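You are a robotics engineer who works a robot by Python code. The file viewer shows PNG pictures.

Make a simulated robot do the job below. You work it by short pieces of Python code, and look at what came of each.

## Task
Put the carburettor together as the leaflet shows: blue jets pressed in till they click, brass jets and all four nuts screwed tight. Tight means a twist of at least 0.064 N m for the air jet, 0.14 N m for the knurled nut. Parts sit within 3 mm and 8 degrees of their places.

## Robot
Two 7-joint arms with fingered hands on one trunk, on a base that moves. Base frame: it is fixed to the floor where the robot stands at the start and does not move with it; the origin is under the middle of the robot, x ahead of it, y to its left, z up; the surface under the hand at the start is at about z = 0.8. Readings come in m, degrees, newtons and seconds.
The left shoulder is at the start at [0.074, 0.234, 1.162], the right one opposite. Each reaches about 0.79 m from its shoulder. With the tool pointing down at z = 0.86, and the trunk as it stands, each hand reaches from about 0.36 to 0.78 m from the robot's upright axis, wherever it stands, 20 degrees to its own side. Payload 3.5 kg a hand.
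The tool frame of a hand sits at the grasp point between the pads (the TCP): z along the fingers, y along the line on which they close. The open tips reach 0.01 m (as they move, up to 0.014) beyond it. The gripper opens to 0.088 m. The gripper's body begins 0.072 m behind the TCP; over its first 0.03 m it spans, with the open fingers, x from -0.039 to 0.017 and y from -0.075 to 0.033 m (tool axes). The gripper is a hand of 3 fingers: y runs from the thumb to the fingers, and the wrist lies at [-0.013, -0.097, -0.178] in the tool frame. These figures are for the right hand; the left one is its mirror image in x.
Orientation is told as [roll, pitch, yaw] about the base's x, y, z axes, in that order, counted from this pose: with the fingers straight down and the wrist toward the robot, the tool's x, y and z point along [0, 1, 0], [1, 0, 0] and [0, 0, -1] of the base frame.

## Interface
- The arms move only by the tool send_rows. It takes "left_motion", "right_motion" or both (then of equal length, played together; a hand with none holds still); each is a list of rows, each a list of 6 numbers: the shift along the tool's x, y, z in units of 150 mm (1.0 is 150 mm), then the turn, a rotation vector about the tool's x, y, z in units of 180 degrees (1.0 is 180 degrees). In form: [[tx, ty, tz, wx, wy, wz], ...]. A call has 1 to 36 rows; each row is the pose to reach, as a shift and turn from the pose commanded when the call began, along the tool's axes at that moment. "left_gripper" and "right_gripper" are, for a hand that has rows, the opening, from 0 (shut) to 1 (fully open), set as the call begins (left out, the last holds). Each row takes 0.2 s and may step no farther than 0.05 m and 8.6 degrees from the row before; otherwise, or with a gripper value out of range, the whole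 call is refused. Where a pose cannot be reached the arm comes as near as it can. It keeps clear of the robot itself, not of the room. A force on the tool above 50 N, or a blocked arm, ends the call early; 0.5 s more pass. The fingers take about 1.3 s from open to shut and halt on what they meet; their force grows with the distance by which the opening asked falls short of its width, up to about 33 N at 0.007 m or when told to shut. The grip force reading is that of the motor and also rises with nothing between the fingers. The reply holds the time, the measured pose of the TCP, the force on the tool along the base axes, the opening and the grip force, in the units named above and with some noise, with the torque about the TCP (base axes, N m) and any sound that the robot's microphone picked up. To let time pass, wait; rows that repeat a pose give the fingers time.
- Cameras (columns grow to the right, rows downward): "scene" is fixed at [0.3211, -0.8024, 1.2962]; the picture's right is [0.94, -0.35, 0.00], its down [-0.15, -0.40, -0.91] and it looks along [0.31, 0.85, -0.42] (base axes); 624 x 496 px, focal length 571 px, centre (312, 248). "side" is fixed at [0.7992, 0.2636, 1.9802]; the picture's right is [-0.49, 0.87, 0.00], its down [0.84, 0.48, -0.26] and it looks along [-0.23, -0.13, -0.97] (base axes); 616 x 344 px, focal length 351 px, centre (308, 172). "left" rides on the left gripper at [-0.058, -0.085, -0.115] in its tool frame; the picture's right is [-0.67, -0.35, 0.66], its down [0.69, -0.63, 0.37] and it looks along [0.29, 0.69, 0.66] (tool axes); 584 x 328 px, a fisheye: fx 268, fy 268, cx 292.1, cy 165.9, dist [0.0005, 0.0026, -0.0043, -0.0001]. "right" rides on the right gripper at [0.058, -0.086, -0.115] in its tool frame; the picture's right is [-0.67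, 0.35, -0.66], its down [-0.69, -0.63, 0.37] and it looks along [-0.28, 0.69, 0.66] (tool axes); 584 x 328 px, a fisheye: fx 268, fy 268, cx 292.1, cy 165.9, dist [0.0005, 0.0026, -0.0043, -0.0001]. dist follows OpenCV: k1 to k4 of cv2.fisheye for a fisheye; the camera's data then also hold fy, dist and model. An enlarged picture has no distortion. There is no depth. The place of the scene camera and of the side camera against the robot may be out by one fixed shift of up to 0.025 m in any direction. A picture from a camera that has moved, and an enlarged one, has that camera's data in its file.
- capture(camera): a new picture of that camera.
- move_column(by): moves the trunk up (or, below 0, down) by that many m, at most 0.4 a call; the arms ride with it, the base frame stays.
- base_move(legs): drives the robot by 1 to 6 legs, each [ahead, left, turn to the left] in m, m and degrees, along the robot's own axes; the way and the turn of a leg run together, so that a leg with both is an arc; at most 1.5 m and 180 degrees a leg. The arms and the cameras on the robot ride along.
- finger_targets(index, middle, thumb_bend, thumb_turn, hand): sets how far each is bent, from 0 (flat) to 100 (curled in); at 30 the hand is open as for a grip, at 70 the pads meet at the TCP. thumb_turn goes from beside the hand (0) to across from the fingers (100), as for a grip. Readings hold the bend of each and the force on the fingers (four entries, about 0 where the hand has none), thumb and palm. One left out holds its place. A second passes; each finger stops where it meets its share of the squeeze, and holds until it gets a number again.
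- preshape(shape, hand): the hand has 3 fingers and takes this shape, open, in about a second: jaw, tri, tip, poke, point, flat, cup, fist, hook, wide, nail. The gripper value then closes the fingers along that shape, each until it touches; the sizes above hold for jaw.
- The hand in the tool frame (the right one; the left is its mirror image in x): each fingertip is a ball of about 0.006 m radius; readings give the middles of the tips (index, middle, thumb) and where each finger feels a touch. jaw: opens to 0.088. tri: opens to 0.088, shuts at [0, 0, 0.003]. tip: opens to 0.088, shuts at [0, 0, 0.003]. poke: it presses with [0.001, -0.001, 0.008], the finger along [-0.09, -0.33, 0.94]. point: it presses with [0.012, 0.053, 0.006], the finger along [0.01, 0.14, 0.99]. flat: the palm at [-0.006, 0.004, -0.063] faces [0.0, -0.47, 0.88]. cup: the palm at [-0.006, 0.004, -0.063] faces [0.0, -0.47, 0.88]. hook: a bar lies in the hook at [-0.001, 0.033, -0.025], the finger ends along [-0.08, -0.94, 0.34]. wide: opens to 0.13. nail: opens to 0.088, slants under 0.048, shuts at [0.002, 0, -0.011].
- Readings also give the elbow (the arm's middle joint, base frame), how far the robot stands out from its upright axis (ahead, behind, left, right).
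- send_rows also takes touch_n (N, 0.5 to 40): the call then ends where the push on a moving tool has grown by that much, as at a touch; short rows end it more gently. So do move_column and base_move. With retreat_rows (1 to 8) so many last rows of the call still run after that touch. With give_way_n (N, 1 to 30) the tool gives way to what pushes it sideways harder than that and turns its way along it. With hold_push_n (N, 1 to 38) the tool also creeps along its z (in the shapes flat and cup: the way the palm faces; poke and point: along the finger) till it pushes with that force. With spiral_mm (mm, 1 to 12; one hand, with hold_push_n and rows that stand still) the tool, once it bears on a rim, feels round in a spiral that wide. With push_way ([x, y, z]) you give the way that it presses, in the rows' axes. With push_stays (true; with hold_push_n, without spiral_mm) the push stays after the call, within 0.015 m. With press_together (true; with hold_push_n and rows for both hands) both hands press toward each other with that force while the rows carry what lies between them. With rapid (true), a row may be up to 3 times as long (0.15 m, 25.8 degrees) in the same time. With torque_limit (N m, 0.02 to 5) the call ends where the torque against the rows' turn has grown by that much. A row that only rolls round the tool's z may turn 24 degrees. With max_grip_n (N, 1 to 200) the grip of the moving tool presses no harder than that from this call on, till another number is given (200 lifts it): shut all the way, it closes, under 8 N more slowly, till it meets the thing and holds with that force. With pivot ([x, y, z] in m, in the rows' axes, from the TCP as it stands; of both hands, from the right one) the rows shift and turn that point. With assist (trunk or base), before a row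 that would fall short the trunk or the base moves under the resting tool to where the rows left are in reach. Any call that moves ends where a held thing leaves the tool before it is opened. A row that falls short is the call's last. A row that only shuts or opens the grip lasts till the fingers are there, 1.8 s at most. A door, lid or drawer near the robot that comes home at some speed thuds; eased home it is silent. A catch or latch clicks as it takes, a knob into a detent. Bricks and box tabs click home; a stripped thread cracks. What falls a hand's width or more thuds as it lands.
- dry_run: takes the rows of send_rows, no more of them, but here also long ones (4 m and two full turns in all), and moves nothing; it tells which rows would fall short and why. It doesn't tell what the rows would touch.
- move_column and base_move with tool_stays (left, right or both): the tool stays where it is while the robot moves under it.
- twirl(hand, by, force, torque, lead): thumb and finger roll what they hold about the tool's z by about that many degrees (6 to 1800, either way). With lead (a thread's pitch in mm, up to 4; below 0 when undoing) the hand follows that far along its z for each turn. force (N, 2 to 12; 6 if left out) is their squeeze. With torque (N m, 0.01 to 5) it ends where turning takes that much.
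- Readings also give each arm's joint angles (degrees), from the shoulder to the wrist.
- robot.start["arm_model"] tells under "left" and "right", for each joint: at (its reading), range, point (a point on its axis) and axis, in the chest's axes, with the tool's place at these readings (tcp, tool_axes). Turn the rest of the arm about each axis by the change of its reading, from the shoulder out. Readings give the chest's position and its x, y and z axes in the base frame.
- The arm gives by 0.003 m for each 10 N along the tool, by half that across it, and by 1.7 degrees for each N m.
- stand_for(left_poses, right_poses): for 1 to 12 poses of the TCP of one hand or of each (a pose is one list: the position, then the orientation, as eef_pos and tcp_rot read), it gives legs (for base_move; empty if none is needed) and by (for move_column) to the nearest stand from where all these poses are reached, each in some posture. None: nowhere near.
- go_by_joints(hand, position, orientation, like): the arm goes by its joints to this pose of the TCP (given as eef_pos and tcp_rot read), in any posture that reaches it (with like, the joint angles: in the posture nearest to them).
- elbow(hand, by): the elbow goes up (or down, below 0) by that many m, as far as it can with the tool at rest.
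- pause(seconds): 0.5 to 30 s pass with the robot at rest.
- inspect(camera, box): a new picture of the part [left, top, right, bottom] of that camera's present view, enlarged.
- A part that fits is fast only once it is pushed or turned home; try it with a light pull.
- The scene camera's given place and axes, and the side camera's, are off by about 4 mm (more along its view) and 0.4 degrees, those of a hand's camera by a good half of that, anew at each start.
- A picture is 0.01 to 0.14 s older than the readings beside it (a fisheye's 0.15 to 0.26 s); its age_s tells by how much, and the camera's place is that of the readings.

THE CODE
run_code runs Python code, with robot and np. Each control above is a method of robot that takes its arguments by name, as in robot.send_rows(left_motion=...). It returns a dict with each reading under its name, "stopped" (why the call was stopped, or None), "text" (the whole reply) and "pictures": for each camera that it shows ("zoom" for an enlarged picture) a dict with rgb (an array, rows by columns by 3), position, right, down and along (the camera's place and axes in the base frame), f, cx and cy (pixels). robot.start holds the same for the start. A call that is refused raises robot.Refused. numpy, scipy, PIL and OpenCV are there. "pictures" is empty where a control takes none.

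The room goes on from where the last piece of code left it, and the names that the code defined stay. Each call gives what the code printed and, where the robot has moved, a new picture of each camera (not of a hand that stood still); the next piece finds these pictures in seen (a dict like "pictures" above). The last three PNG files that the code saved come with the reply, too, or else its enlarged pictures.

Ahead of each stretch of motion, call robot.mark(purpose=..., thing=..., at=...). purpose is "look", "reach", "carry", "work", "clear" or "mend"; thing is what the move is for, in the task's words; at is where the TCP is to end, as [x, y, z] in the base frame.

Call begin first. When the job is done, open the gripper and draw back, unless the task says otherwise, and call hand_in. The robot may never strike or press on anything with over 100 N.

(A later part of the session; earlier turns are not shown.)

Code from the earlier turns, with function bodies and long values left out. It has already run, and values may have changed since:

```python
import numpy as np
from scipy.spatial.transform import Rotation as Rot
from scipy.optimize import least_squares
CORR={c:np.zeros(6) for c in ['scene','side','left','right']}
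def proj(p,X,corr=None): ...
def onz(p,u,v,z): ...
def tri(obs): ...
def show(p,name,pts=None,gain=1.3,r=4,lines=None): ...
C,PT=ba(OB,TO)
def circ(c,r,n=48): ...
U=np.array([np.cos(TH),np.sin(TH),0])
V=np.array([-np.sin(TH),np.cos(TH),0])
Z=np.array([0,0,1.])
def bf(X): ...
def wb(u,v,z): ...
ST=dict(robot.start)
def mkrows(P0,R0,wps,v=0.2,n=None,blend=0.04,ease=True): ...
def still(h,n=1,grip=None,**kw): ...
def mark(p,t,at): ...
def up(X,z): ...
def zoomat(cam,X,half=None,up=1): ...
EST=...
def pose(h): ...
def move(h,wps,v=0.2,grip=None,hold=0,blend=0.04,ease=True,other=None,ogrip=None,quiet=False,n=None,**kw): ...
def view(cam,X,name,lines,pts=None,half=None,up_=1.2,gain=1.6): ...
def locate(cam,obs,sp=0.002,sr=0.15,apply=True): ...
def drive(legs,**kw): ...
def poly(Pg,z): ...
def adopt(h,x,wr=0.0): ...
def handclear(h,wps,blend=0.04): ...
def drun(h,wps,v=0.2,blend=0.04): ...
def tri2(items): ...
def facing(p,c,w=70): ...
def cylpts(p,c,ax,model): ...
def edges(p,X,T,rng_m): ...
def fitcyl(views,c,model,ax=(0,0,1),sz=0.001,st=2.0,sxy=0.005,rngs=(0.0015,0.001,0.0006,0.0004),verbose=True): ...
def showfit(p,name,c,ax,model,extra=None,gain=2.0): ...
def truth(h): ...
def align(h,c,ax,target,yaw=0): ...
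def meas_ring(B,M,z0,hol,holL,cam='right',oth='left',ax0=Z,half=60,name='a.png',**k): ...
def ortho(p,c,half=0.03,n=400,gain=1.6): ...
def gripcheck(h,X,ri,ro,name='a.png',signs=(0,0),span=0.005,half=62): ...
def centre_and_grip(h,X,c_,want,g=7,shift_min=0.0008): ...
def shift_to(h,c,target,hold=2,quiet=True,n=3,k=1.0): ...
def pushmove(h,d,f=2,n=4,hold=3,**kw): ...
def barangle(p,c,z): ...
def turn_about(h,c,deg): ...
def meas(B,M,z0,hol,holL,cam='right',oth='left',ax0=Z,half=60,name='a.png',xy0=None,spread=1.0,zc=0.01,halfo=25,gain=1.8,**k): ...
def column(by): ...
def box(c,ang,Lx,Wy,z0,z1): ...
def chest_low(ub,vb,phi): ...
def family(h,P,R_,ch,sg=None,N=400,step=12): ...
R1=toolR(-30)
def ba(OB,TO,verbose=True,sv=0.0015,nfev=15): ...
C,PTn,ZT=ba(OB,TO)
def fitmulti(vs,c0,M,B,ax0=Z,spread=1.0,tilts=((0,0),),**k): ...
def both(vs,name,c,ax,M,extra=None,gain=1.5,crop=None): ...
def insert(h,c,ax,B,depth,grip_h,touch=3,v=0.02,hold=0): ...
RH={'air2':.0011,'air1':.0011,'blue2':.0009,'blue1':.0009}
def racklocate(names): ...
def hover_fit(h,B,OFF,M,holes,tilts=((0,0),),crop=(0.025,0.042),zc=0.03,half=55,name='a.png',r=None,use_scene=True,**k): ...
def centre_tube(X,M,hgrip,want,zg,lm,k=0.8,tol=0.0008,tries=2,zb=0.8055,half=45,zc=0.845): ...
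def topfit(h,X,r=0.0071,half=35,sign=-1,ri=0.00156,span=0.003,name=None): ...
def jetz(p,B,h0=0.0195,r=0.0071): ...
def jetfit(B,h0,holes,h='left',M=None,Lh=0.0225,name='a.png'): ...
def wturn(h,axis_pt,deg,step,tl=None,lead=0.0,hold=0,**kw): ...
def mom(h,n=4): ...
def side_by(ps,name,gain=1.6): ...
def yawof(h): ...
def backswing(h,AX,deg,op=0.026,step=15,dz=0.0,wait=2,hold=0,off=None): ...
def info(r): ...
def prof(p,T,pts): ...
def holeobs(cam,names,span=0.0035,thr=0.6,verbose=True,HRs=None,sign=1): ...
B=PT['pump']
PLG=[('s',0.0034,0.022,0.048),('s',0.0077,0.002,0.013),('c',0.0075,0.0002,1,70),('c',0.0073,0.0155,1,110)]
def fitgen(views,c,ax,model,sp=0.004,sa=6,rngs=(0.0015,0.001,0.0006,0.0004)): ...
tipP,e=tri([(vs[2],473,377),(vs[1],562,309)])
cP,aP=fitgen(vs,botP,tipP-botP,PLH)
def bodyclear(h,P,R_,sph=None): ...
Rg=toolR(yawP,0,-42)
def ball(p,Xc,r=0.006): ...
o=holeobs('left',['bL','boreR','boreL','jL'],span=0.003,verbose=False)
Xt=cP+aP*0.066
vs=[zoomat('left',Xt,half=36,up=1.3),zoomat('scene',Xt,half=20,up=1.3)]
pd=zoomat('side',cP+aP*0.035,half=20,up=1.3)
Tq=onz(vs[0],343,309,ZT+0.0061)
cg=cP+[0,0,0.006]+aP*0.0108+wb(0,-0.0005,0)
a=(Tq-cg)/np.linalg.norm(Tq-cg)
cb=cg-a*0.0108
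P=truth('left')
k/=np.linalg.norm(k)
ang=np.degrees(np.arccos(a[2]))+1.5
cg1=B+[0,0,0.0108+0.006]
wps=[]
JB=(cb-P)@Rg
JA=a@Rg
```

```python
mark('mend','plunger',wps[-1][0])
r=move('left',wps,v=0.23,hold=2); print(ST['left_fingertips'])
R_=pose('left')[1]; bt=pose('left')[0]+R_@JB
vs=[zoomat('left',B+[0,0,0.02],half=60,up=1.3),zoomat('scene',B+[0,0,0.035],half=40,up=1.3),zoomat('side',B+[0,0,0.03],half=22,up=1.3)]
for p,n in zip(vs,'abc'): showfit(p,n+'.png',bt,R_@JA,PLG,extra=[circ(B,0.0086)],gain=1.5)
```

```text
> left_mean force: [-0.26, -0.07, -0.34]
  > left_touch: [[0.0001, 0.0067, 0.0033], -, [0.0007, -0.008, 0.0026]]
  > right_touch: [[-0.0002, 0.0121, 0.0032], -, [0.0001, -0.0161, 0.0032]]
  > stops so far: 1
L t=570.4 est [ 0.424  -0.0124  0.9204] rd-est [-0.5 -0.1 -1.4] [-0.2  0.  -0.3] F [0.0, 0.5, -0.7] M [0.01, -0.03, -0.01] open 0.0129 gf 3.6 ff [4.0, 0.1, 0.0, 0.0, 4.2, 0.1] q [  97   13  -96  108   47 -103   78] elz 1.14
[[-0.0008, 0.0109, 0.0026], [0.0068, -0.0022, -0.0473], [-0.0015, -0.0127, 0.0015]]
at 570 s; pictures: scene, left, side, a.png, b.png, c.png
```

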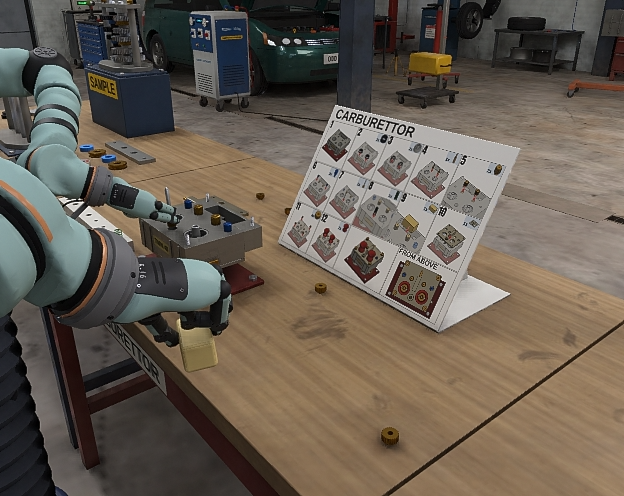

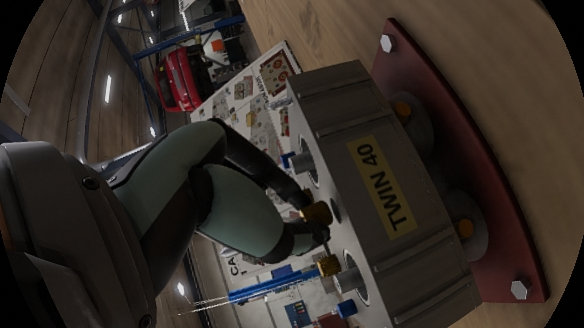

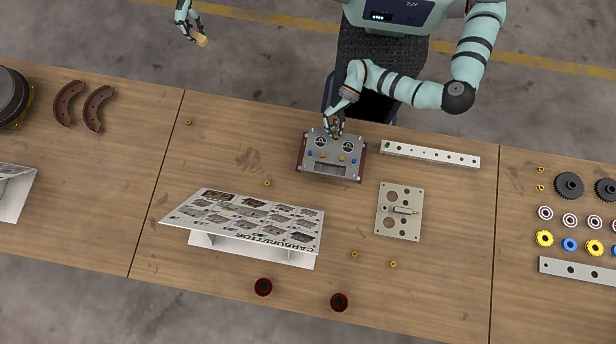

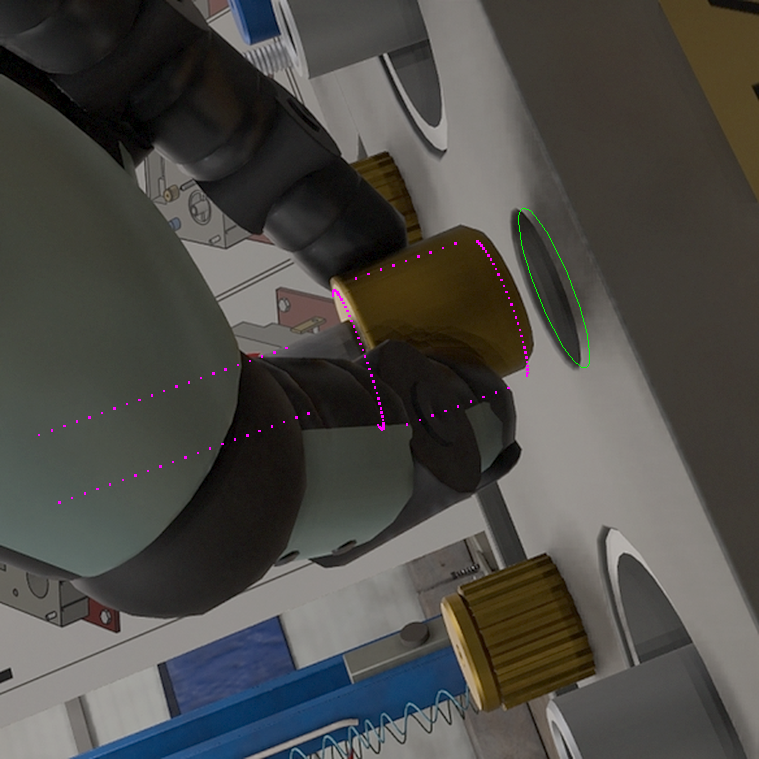

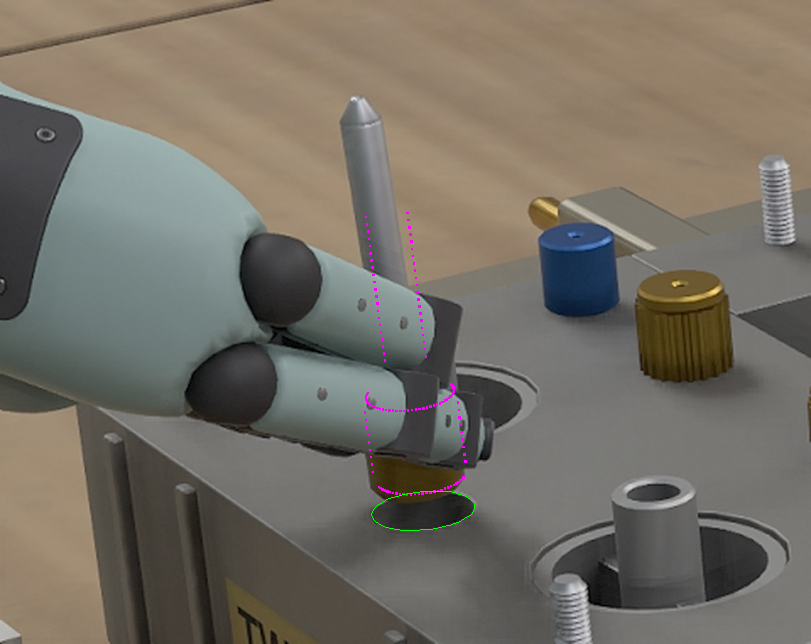

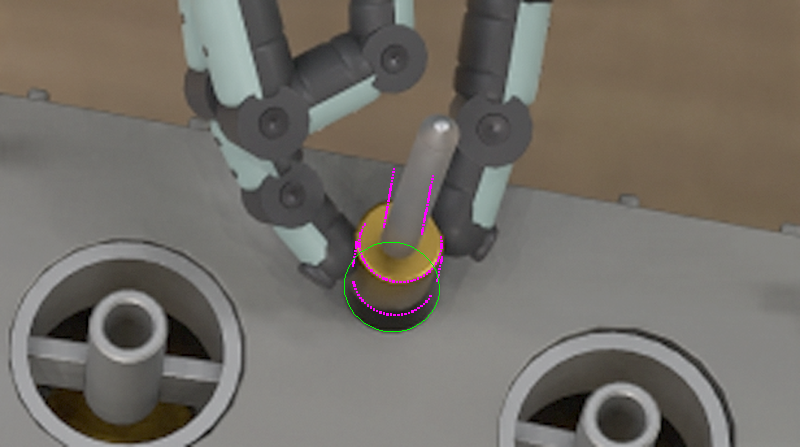

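```python
Tt,e=tri([(vs[1],356,98),(vs[2],441,127)]); print(bf(Tt-B)*1000,e)
def locedges(cam,circs,sp=0.002,sr=0.08,rngs=(0.002,0.001,0.0005)):
    """locate a hand camera from edges of known horizontal circles: (centre,r,view)"""
    view_=circs[0][2]['view']; x=np.array(CORR.get(view_,np.zeros(6)))
    for rg in rngs:
        CORR[view_]=x; data=[]
        for c0,r0,p,side in circs:
            X,T=cylpts(p,c0,Z,[('c',r0,0,side,80)]); data.append((p,X,*edges(p,X,T,rg)))
        C=dict(CORR)
        def g(y):
            C[view_]=y; a=np.concatenate([((proj(p,X,C)-E)*n).sum(1)/sc/max(0.00012,rg/6)*w for p,X,E,n,w,sc in data])
            return np.r_[np.sign(a)*np.sqrt(np.log1p(a*a))*0.6,y[:3]/np.radians(sr),y[3:]/sp]
        x=least_squares(g,x,x_scale=0.001,max_nfev=20).x
    CORR[view_]=x; print('  located dpos',(bf(x[3:])*1000).round(2),'drot',np.degrees(x[:3]).round(2)); return x
pb=zoomat('left',B,half=30,up=1.2); pL=zoomat('left',PT['boreL'],half=45,up=1.2); pR=zoomat('left',PT['boreR'],half=40,up=1.2)
x=locedges('left',[(B,0.0086,pb,0),(PT['boreL'],0.02145,pL,1),(PT['boreR'],0.02145,pR,1)])
M3={0:[('s',0.0077,0.002,0.013),('c',0.0075,0.0002,1,70),('s',0.0034,0.018,0.024)],1:[('s',0.0034,0.04,0.063),('c',0.0075,0.0002,1,70),('s',0.0077,0.002,0.005)],2:[('c',0.0075,0.0153,0),('s',0.0034,0.03,0.062)]}
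a0=Tt-(B+[0,0,0.005]); a0/=np.linalg.norm(a0)
c,ax=fitgen(vs,Tt-a0*0.0697,a0,M3,sa=2); print('bottom-hole',bf(c-B)*1000,'tilt',np.degrees(bf(ax)[:2]))
for i,(p,n) in enumerate(zip(vs,'abc')): showfit(p,n+'.png',c,ax,M3[i],extra=[circ(B,0.0086)],gain=1.5)
```

```text
[-2.2967  2.7373 73.9215] [np.float64(0.38), np.float64(0.38)]
  located dpos [-0.95  0.47 -0.69] drot [-0.04 -0.04 -0.08]
bottom-hole [-0.5815 -0.9861  4.413 ] tilt [-1.5588  2.9632]
at 570 s; pictures: a.png, b.png, c.png
```

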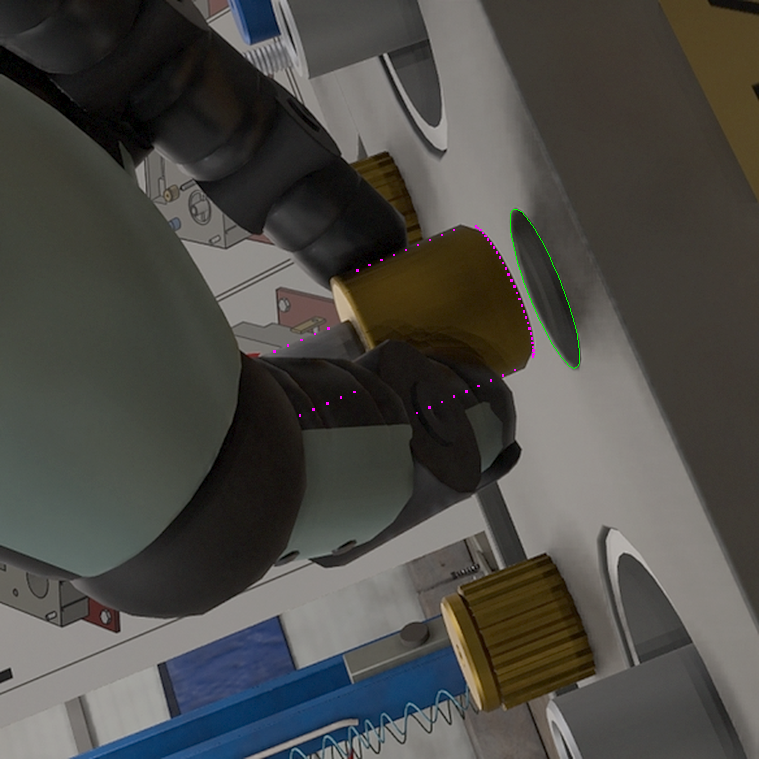

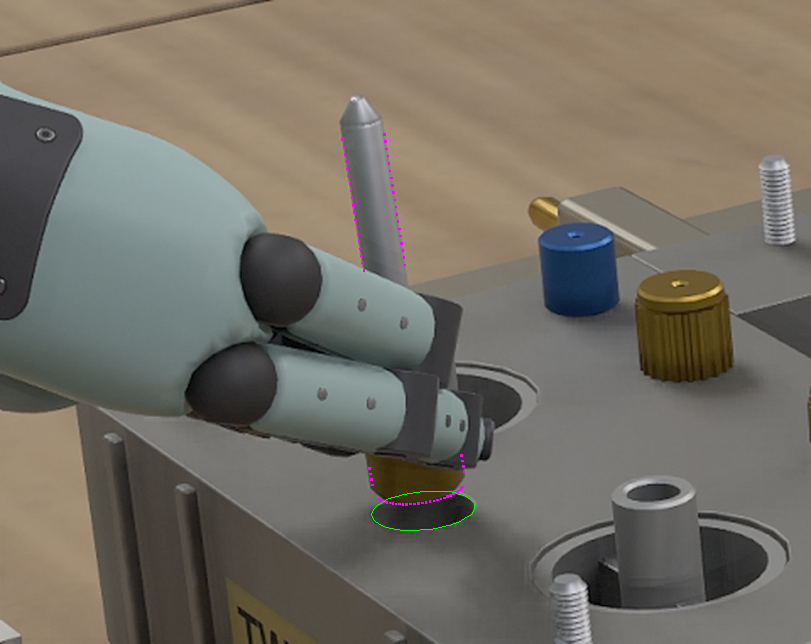

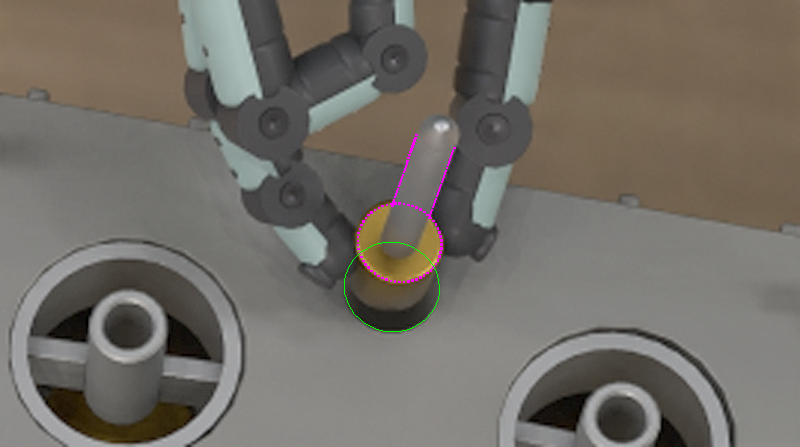

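```python
P=truth('left'); JB=(c-P)@pose('left')[1]; JA=ax@pose('left')[1]
Pa,Ra=align('left',c,ax,B+[0,0,0.0025])
r=move('left',[(Pa,Ra)],n=4,hold=2)
def plfit():
    global vs
    pb=zoomat('left',B,half=30,up=1.2); pL=zoomat('left',PT['boreL'],half=45,up=1.2); pR=zoomat('left',PT['boreR'],half=40,up=1.2)
    x=locedges('left',[(B,0.0086,pb,1),(PT['boreL'],0.02145,pL,1),(PT['boreR'],0.02145,pR,1)])
    vs=[zoomat('left',B+[0,0,0.012],half=45,up=1.3),zoomat('scene',B+[0,0,0.035],half=40,up=1.3),zoomat('side',B+[0,0,0.03],half=22,up=1.3)]
    R_=pose('left')[1]; c,ax=fitgen(vs,truth('left')+R_@JB,R_@JA,M3,sa=3,rngs=(0.002,0.0015,0.001,0.0006,0.0004)); print('bottom-hole',bf(c-B)*1000,'tilt',np.degrees(bf(ax)[:2]))
    both(vs,'a.png',c,ax,M3,[circ(B,0.0086)],crop=(0.022,0.04)); return c,ax
c,ax=plfit()
```

```text
> left_mean force: [-0.08, -0.45, -0.48]
  > left_touch: [[0.0001, 0.0069, 0.0035], -, [0.0002, -0.008, 0.0027]]
  > right_touch: [[-0.0001, 0.0127, 0.0038], -, [0.0002, -0.0151, 0.0026]]
  > stops so far: 1
L t=571.7 est [ 0.424  -0.0117  0.9178] rd-est [ 1.3 -0.9 -1.3] [-0.4  0.   0.1] F [-0.6, -0.4, -0.8] M [-0.02, -0.01, 0.02] open 0.0129 gf 4.2 ff [4.0, 0.0, 0.0, 0.1, 4.1, 0.0] q [  98   13  -96  107   51 -102   75] elz 1.14
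  located dpos [ 0.61 -0.18  0.01] drot [-0.05 -0.09 -0.16]
bottom-hole [ 0.7084 -0.3566  2.5821] tilt [-0.2637  0.148 ]
at 572 s; pictures: scene, left, side, a.png
```

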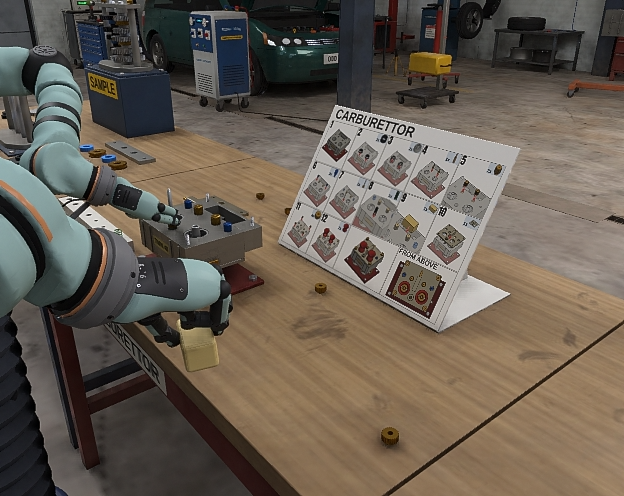

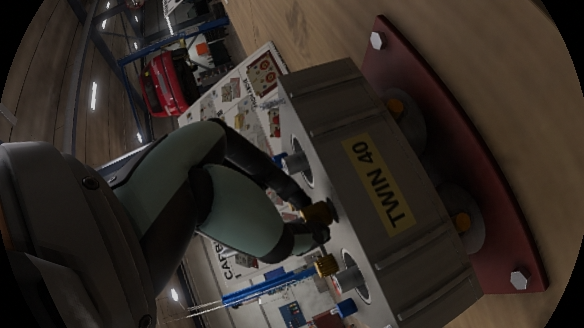

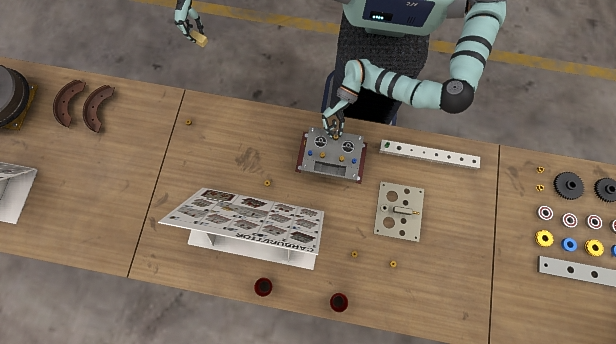

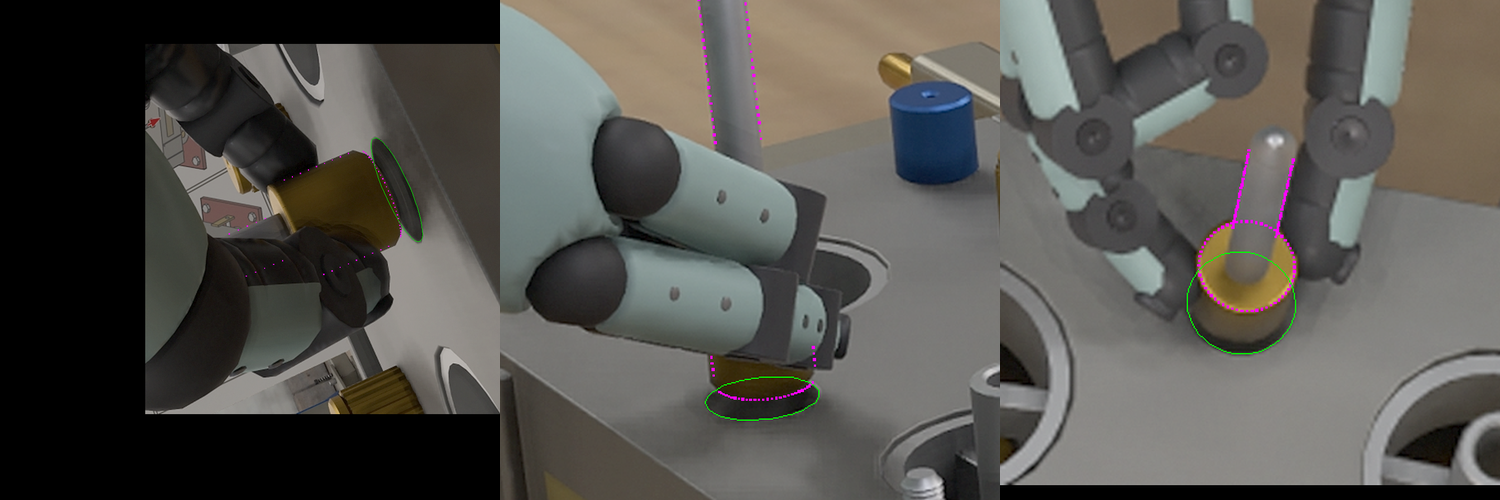

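```python
P=truth('left'); R_=pose('left')[1]; EST['left']=(P,R_); d=(B-c)*[0.7,0.7,0]
r=move('left',[(P+d+[0,0,-0.0012],R_,0.0005),(P+d+[0,0,-0.0068],R_)],n=7,touch_n=1.8,hold=2); info(r)
c,ax=plfit()
```

```text
> left_mean force: [0.19, -0.4, 0.05]
  > left_touch: [[0.0, 0.0076, 0.0036], -, [0.0003, -0.0078, 0.0024]]
  > right_touch: [[-0.0002, 0.013, 0.0036], -, [0.0004, -0.0154, 0.003]]
  > stops so far: 1
L t=573.7 est [ 0.4242 -0.0116  0.911 ] rd-est [-0.5  1.2 -1.8] [-0.4  0.   0.1] F [-0.2, -0.5, 0.0] M [0.03, -0.01, 0.02] open 0.0129 gf 4.6 ff [4.0, 0.1, 0.0, 0.1, 4.0, 0.0] q [  97   12  -96  106   50 -102   75] elz 1.13
{'stopped': None, 'time': 573.7}
  located dpos [0.53 0.44 0.53] drot [-0.06 -0.1  -0.17]
bottom-hole [ 0.4151  0.3803 -4.5042] tilt [0.3127 0.1875]
at 574 s; pictures: scene, left, side, a.png
```

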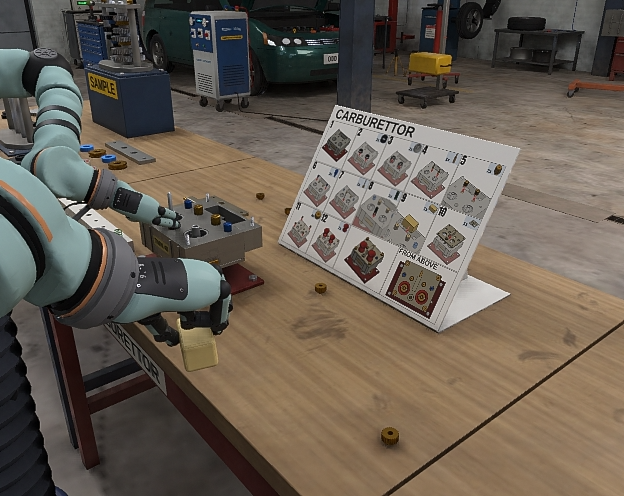

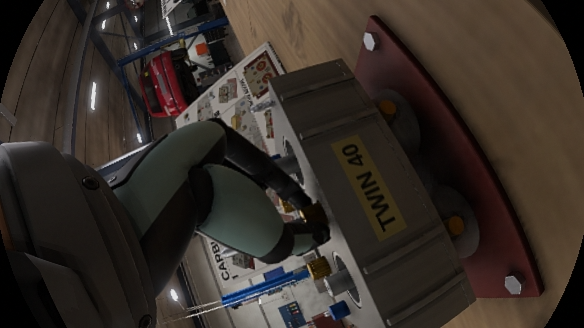

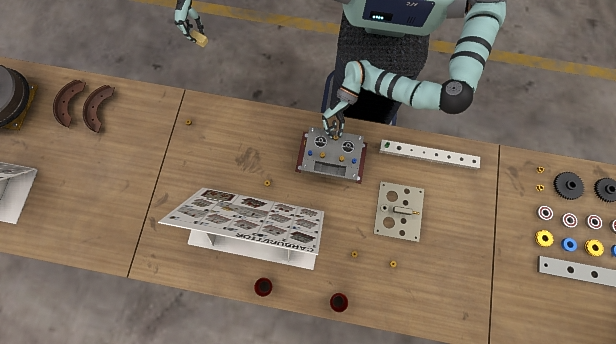

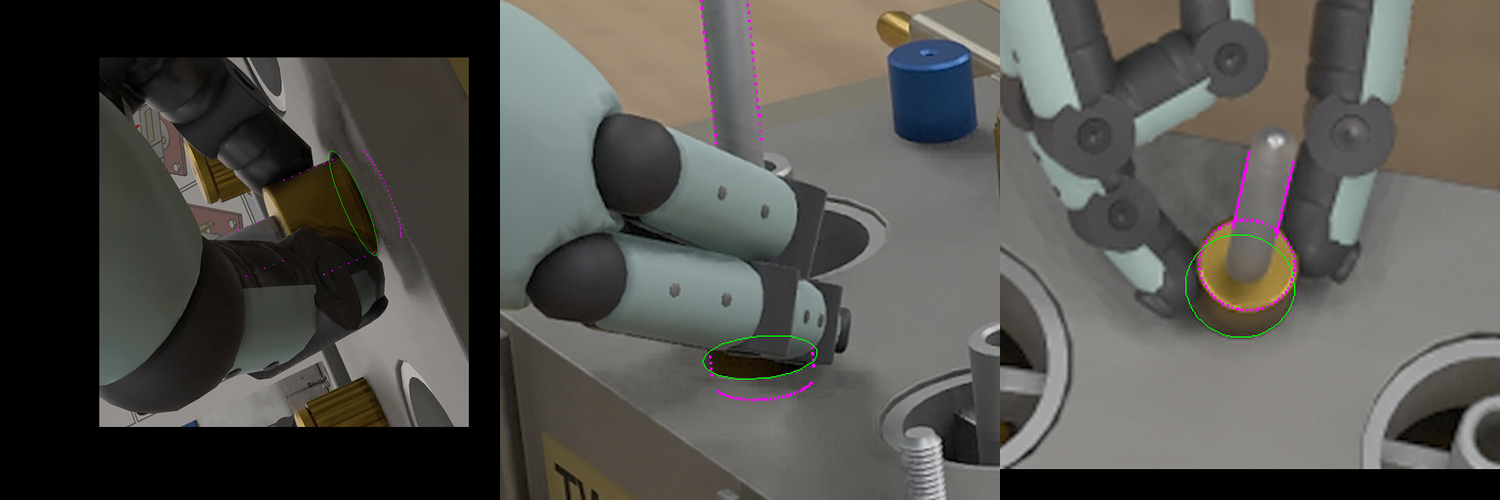

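```python
r=still('left',3,grip=0.024); info(r)
ps=view('scene',B+[0,0,0.02],'a.png',[circ(B,0.0086)],half=34)
pd=view('side',B+[0,0,0.02],'b.png',[circ(B,0.0086)],half=22)
```

```text
> left_mean force: [-0.13, 0.09, 0.03]
  > right_touch: [[0.0005, 0.0123, 0.0028], -, [-0.0005, -0.0157, 0.0039]]
  > stops so far: 1
L t=575.4 est [ 0.4242 -0.0116  0.911 ] rd-est [-0.5  1.2 -1.7] [-0.4  0.   0.1] F [-0.1, -0.2, -0.4] M [0.02, 0.02, -0.01] open 0.0234 gf 0.0 ff [0.0, 0.0, 0.1, 0.0, 0.0, 0.0] q [  97   12  -96  106   50 -102   75] elz 1.13
{'stopped': None, 'time': 575.4}
at 575 s; pictures: scene, left, side, a.png, b.png
```

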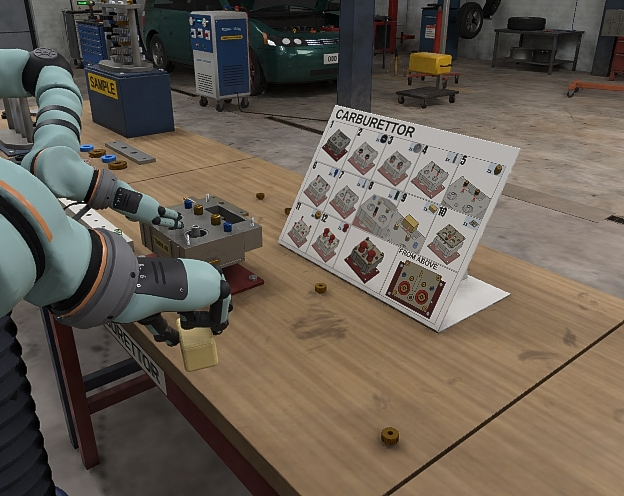

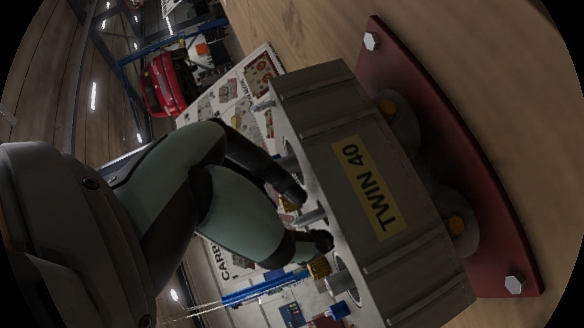

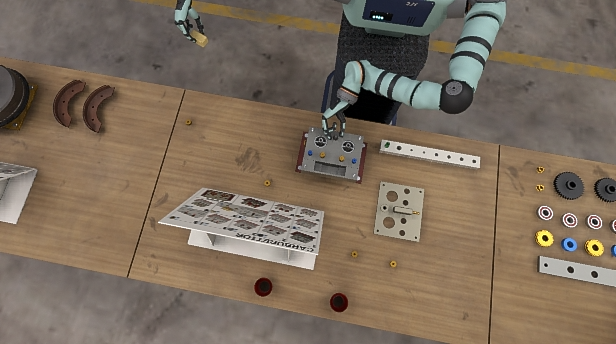

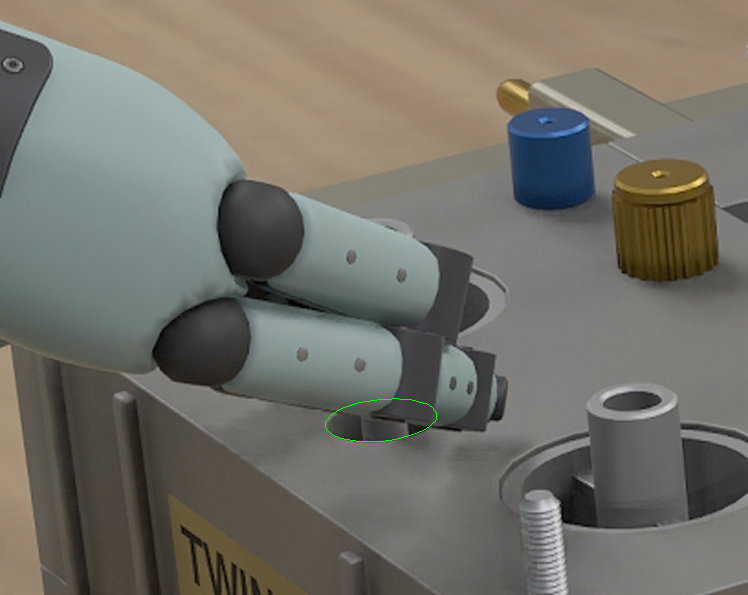

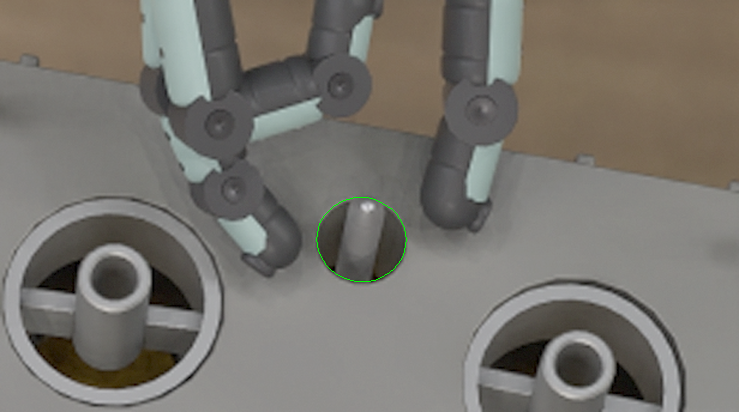

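```python
P,R_=pose('left'); X=up(PT['rs'],0.847); G=up(X,0.8415)-R1@np.array([0,-0.0012,0])
from scipy.spatial.transform import Slerp
sl=Slerp([0,1],Rot.from_matrix([R_,R1]))
wps=[(P+wb(-0.004,0,0.045),R_,0.02),(wb(0.40,0.09,0.97),sl(0.7).as_matrix(),0.04),(up(G,0.92),R1,0.03),(up(G,0.862),R1)]
drun('left',wps)
mark('reach','spring',G)
r=move('left',wps,v=0.22,grip=0.028,hold=2)
x=racklocate(['rp','rs']); P=truth('left'); print((X-P)@R1*1000, ST['left_fingertips'])
vs=[zoomat('left',up(X,0.838),half=42,up=1.3),zoomat('scene',B+[0,0,0.012],half=22,up=1.3)]
show(vs[0],'a.png',lines=[circ(X,0.007),circ(PT['rs'],RH['rs'])],gain=1.5); show(vs[1],'b.png',lines=[circ(B,0.0086)],gain=1.5)
```

```text
15 rows: every row is in reach
leaflet clearance 0.226 at [ 0.424 -0.012  0.911] part 0 wrist-shoulder 0.301 0.4
  > left_mean force: [0.32, 0.05, -0.53]
  > right_touch: [[0.0007, 0.0137, 0.0031], -, [-0.0001, -0.0151, 0.0024]]
  > stops so far: 1
L t=578.7 est [0.3965 0.1692 0.862 ] rd-est [ 0.2  0.9 -1.5] [-0.4 -0.2 -0. ] F [0.5, 0.2, -0.6] M [-0.02, -0.05, -0.03] open 0.027 gf 0.0 ff [0.0, 0.1, 0.0, 0.0, 0.0, 0.0] q [ 70  53 -76 127  58 -78  89] elz 1.08
    rp score 1.0 d [0.06 1.  ] res 0.05
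    rs score 0.54 d [0.04 0.61] res 0.06
  locate left dpos(bench) [ 0.84 -0.54 -1.32] drot [-0. -0. -0.] res mm 0.01
[ 0.0518 -2.1972 13.6797] [[-0.0003, 0.0196, 0.0029], [0.0079, -0.0029, -0.0395], [-0.0004, -0.0214, 0.0016]]
at 579 s; pictures: scene, left, side, a.png, b.png
```

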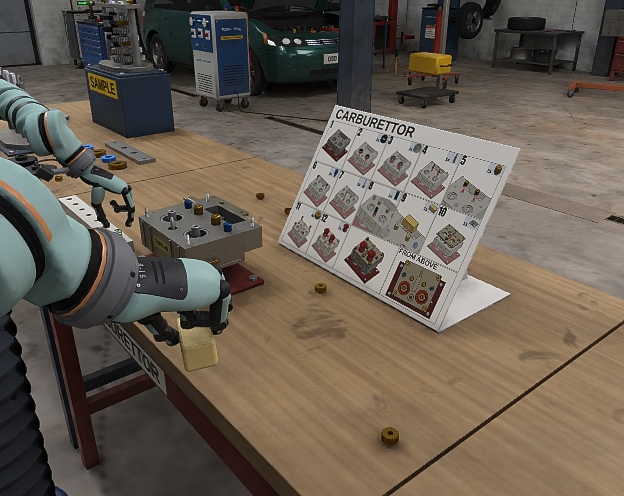

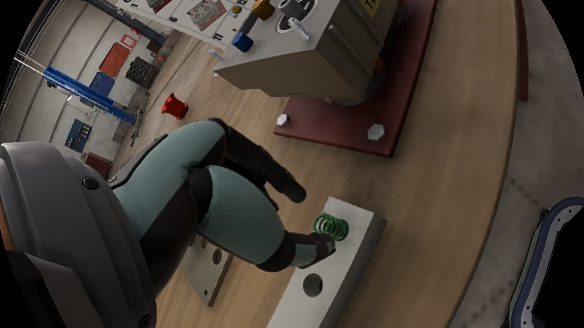

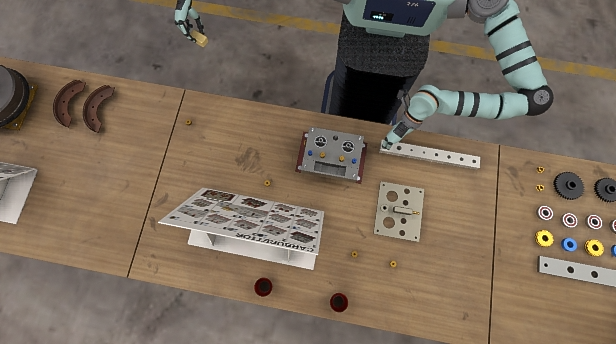

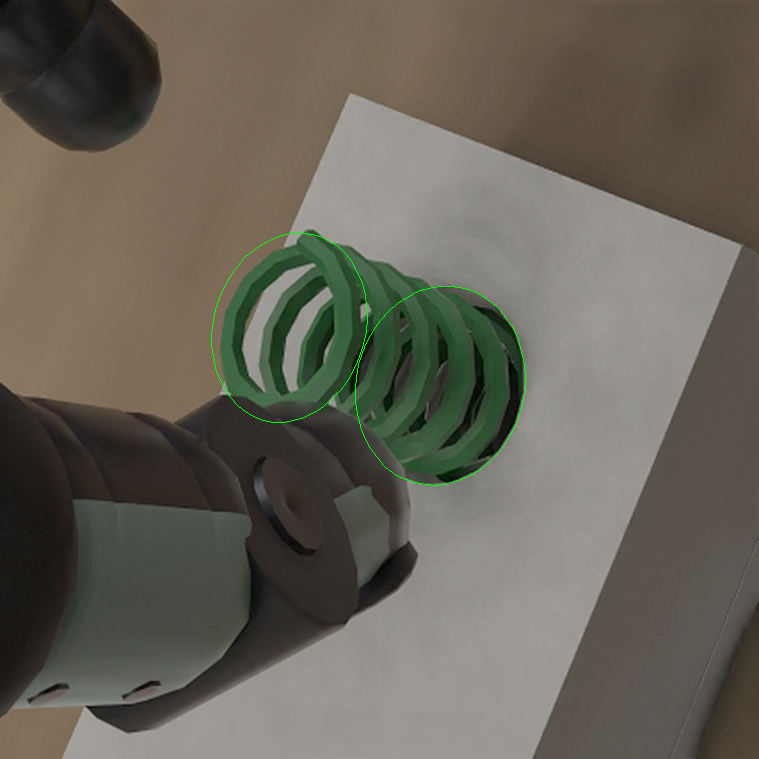

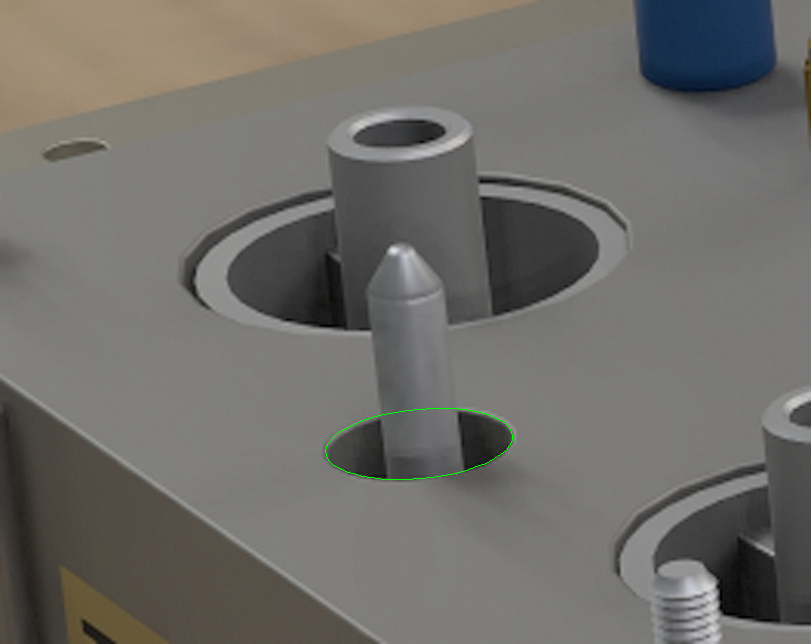

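```python
P=truth('left'); EST['left']=(P,R1); G=up(X,0.8415)-R1@np.array([-0.0003,-0.0012,0])
r=move('left',[(up(P+(G-P)*0.8,0.856),R1,0.002),(up(P+(G-P)*0.8,G[2]),R1)],n=6,hold=2)
x=racklocate(['rp','rs','rb2']); P=truth('left'); print((X-P)@R1*1000, ST['left_fingertips'])
TP=P+np.array(ST['left_fingertips'])[[0,2]]@R1.T
pz=zoomat('left',up(X,0.838),half=42,up=1.3); show(pz,'a.png',lines=[circ(up(X,0.846),0.0068),circ(PT['rs'],RH['rs'])]+[ball(pz,t) for t in TP],gain=1.5)
pd=zoomat('side',up(X,0.838),half=16,up=1.3); show(pd,'b.png',lines=[circ(up(X,0.846),0.0068)]+[ball(pd,t) for t in TP],gain=1.5)
```

```text
> left_mean force: [0.28, -0.27, 0.32]
  > right_touch: [[0.0004, 0.0131, 0.0023], -, [-0.0012, -0.0152, 0.0025]]
  > stops so far: 1
L t=580.4 est [0.3968 0.1693 0.8415] rd-est [-1.2  1.1 -2.3] [-0.4 -0.2 -0.1] F [-0.1, -0.2, 0.6] M [-0.01, 0.01, 0.01] open 0.027 gf 0.1 ff [0.0, 0.0, 0.1, 0.0, 0.0, 0.1] q [ 67  52 -77 126  54 -76  88] elz 1.06
    rp score 1.0 d [-0.21  1.05] res 0.03
    rs score 0.46 d [-0.18  0.98] res 0.1
  locate left dpos(bench) [ 0.31 -0.99 -0.14] drot [-0. -0.  0.] res mm 0.0
[ 0.474  -2.1674 -5.6374] [[-0.0003, 0.0196, 0.0029], [0.0079, -0.0029, -0.0395], [-0.0004, -0.0214, 0.0016]]
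at 580 s; pictures: scene, left, side, a.png, b.png
```

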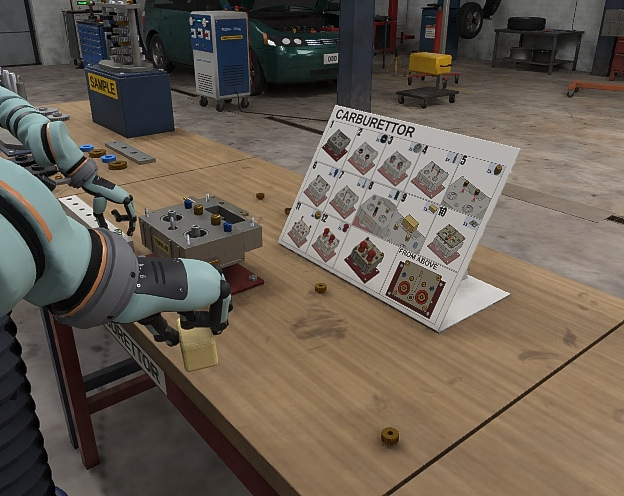

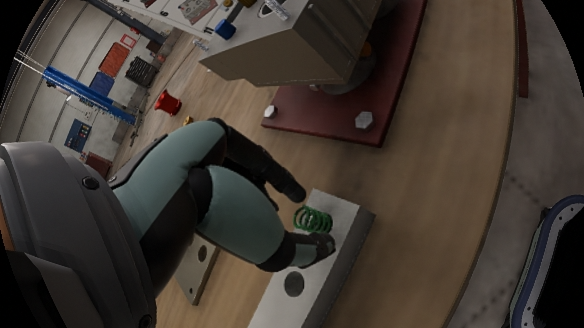

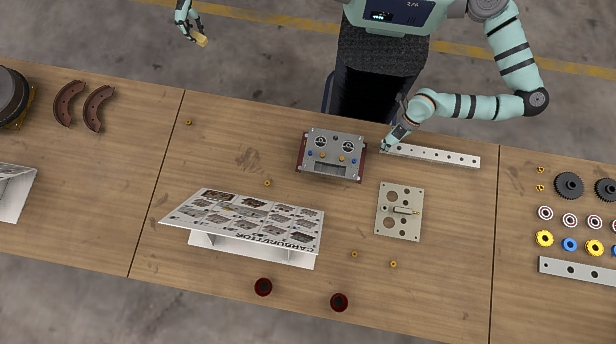

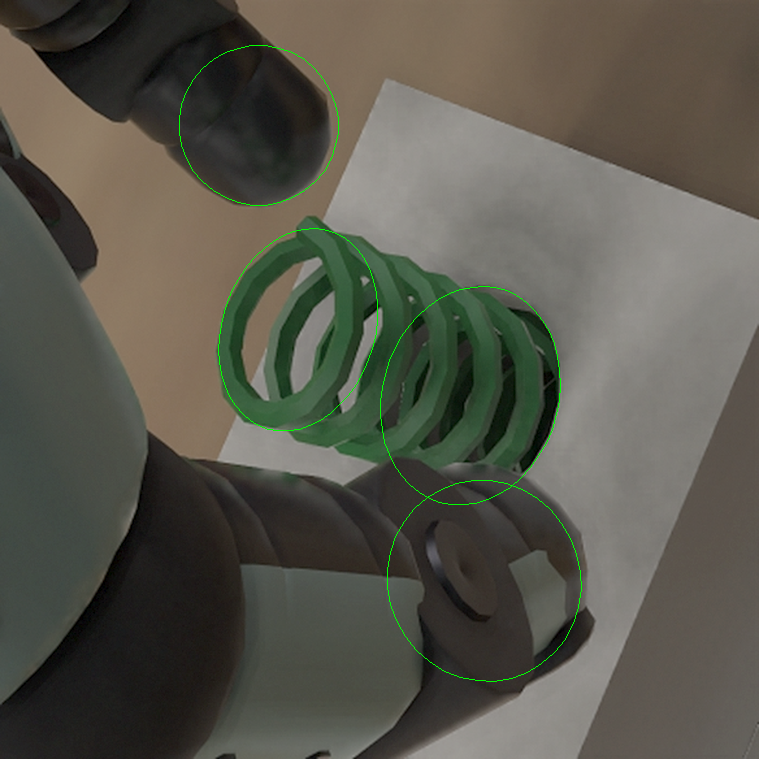

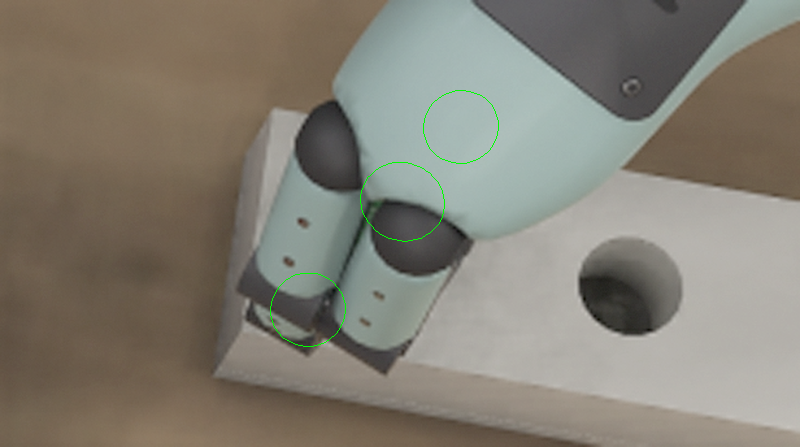

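```python
EST['left']=(P,R1)
r=move('left',[(P+R1@np.array([0.0005,-0.0005,0]),R1)],n=2,grip=0,hold=6,max_grip_n=7)
x=racklocate(['rp','rs','rb2']); P=truth('left'); EST['left']=(P,R1); print((X-P)@R1*1000, ST['left_fingertips'])
TP=P+np.array(ST['left_fingertips'])[[0,2]]@R1.T
pz=zoomat('left',up(X,0.838),half=42,up=1.3); show(pz,'a.png',lines=[circ(up(X,0.846),0.0068),circ(PT['rs'],RH['rs'])]+[ball(pz,t) for t in TP],gain=1.5)
```

```text
> left_mean force: [0.07, -0.08, -0.16]
  > left_touch: [[-0.0008, 0.006, 0.0025], -, [0.0004, -0.0075, 0.0028]]
  > right_touch: [[0.0009, 0.0124, 0.0031], -, [0.0001, -0.0148, 0.0024]]
  > stops so far: 1
L t=583.0 est [0.397  0.169  0.8414] rd-est [-1.4  2.1 -0.8] [-0.4 -0.2 -0. ] F [0.6, -0.6, 0.3] M [0.01, 0.01, 0.02] open 0.0114 gf 7.3 ff [6.4, 0.0, 0.1, 0.0, 6.3, 0.0] q [ 67  52 -77 126  54 -76  88] elz 1.07
    rp score 1.0 d [-0.7  -0.44] res 0.06
    rs score 0.54 d [-0.65 -0.3 ] res 0.09
  locate left dpos(bench) [0.35 0.27 0.42] drot [0.   0.01 0.01] res mm 0.02
[-0.4345 -1.8345 -5.2196] [[-0.0012, 0.0103, 0.0033], [0.0073, -0.002, -0.0487], [-0.0012, -0.0118, 0.0015]]
at 583 s; pictures: scene, left, side, a.png
```

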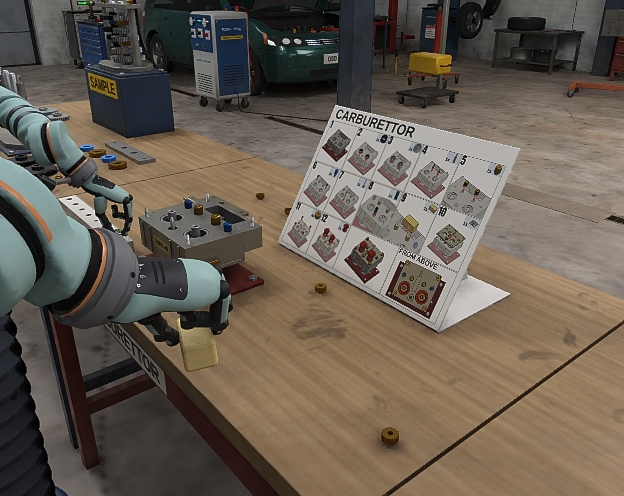

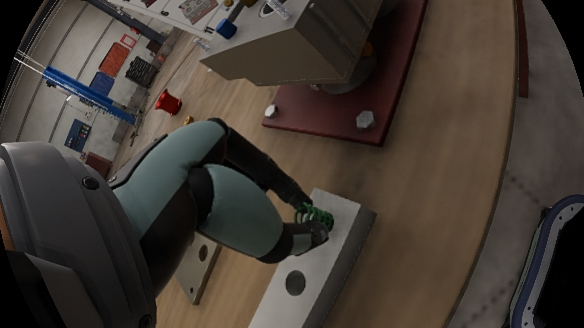

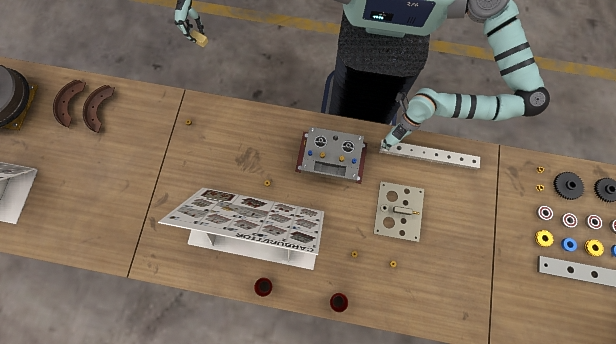

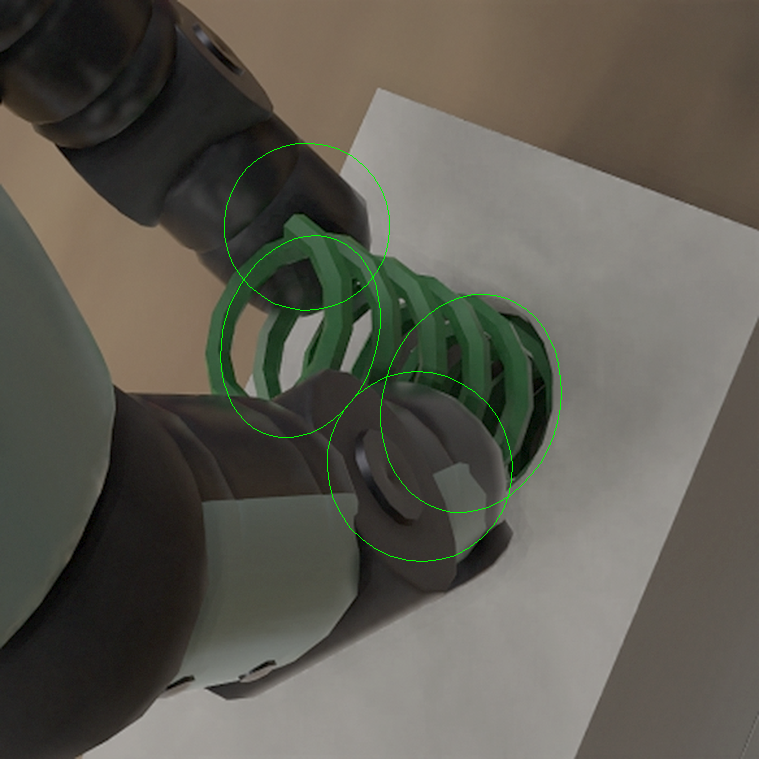

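```python
JB=np.array([-0.0003,-0.0009,P[2]-0.8055]); B=PT['pump']; Hh=up(B,0.967)-R1@(JB*[1,1,0])
mark('carry','spring',up(Hh,0.915))
r=move('left',[(up(P,0.867),R1)],v=0.04)
if ST['left_finger forces'][0]>2.5 and not r['stopped']:
    wps=[(up(P,0.975),R1,0.035),(up(Hh,0.985),R1,0.015),(Hh,R1)]
    r=move('left',wps,v=0.17,hold=2)
    LM=['bR','bL','pump','boreR','boreL','jR','jL']
    o=holeobs('left',LM,span=0.005,verbose=False); print(list(o)); x=locate('left',o,sr=0.08)
    vs=[zoomat('left',B+[0,0,0.04],half=50,up=1.3),zoomat('scene',B+[0,0,0.04],half=38,up=1.3)]
    bt=truth('left')+R1@JB
    for p,n in zip(vs,'ab'): show(p,n+'.png',lines=[circ(bt,0.0068),circ(bt+[0,0,0.041],0.0068),circ(B,0.0086)],gain=1.5)
```

```text
> left_touch: [[-0.0003, 0.0064, 0.0027], -, [-0.0005, -0.0081, 0.0015]]
  > right_touch: [[0.0001, 0.013, 0.0031], -, [-0.0002, -0.015, 0.0025]]
  > stops so far: 1
L t=584.5 est [0.3973 0.1692 0.867 ] rd-est [-2.8  0.7 -1.1] [-0.3 -0.1 -0. ] F [0.4, 0.6, -0.6] M [0.01, -0.02, 0.0] open 0.0114 gf 7.0 ff [6.4, 0.0, 0.0, 0.1, 6.4, 0.0] q [ 70  54 -76 128  59 -78  89] elz 1.08
  > left_mean force: [-0.28, -0.1, -0.2]
  > left_touch: [[-0.0014, 0.0061, 0.0036], -, [-0.0014, -0.0085, 0.002]]
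  > right_touch: [[0.0013, 0.014, 0.003], -, [0.0006, -0.0155, 0.0027]]
  > stops so far: 1
L t=587.2 est [ 0.4293 -0.0098  0.967 ] rd-est [-1.8  2.1 -2. ] [-0.3 -0.1 -0. ] F [0.5, 0.0, -0.1] M [0.01, 0.0, 0.05] open 0.0117 gf 6.6 ff [6.6, 0.0, 0.0, 0.1, 6.5, 0.0] q [ 95  25 -74 103  80 -89  97] elz 1.15
['pump', 'boreR', 'boreL', 'bR', 'bL', 'jR']
  locate left dpos(bench) [-2.61  1.03 -0.58] drot [-0.02 -0.11  0.04] res mm 0.2
at 587 s; pictures: scene, left, side, a.png, b.png
```

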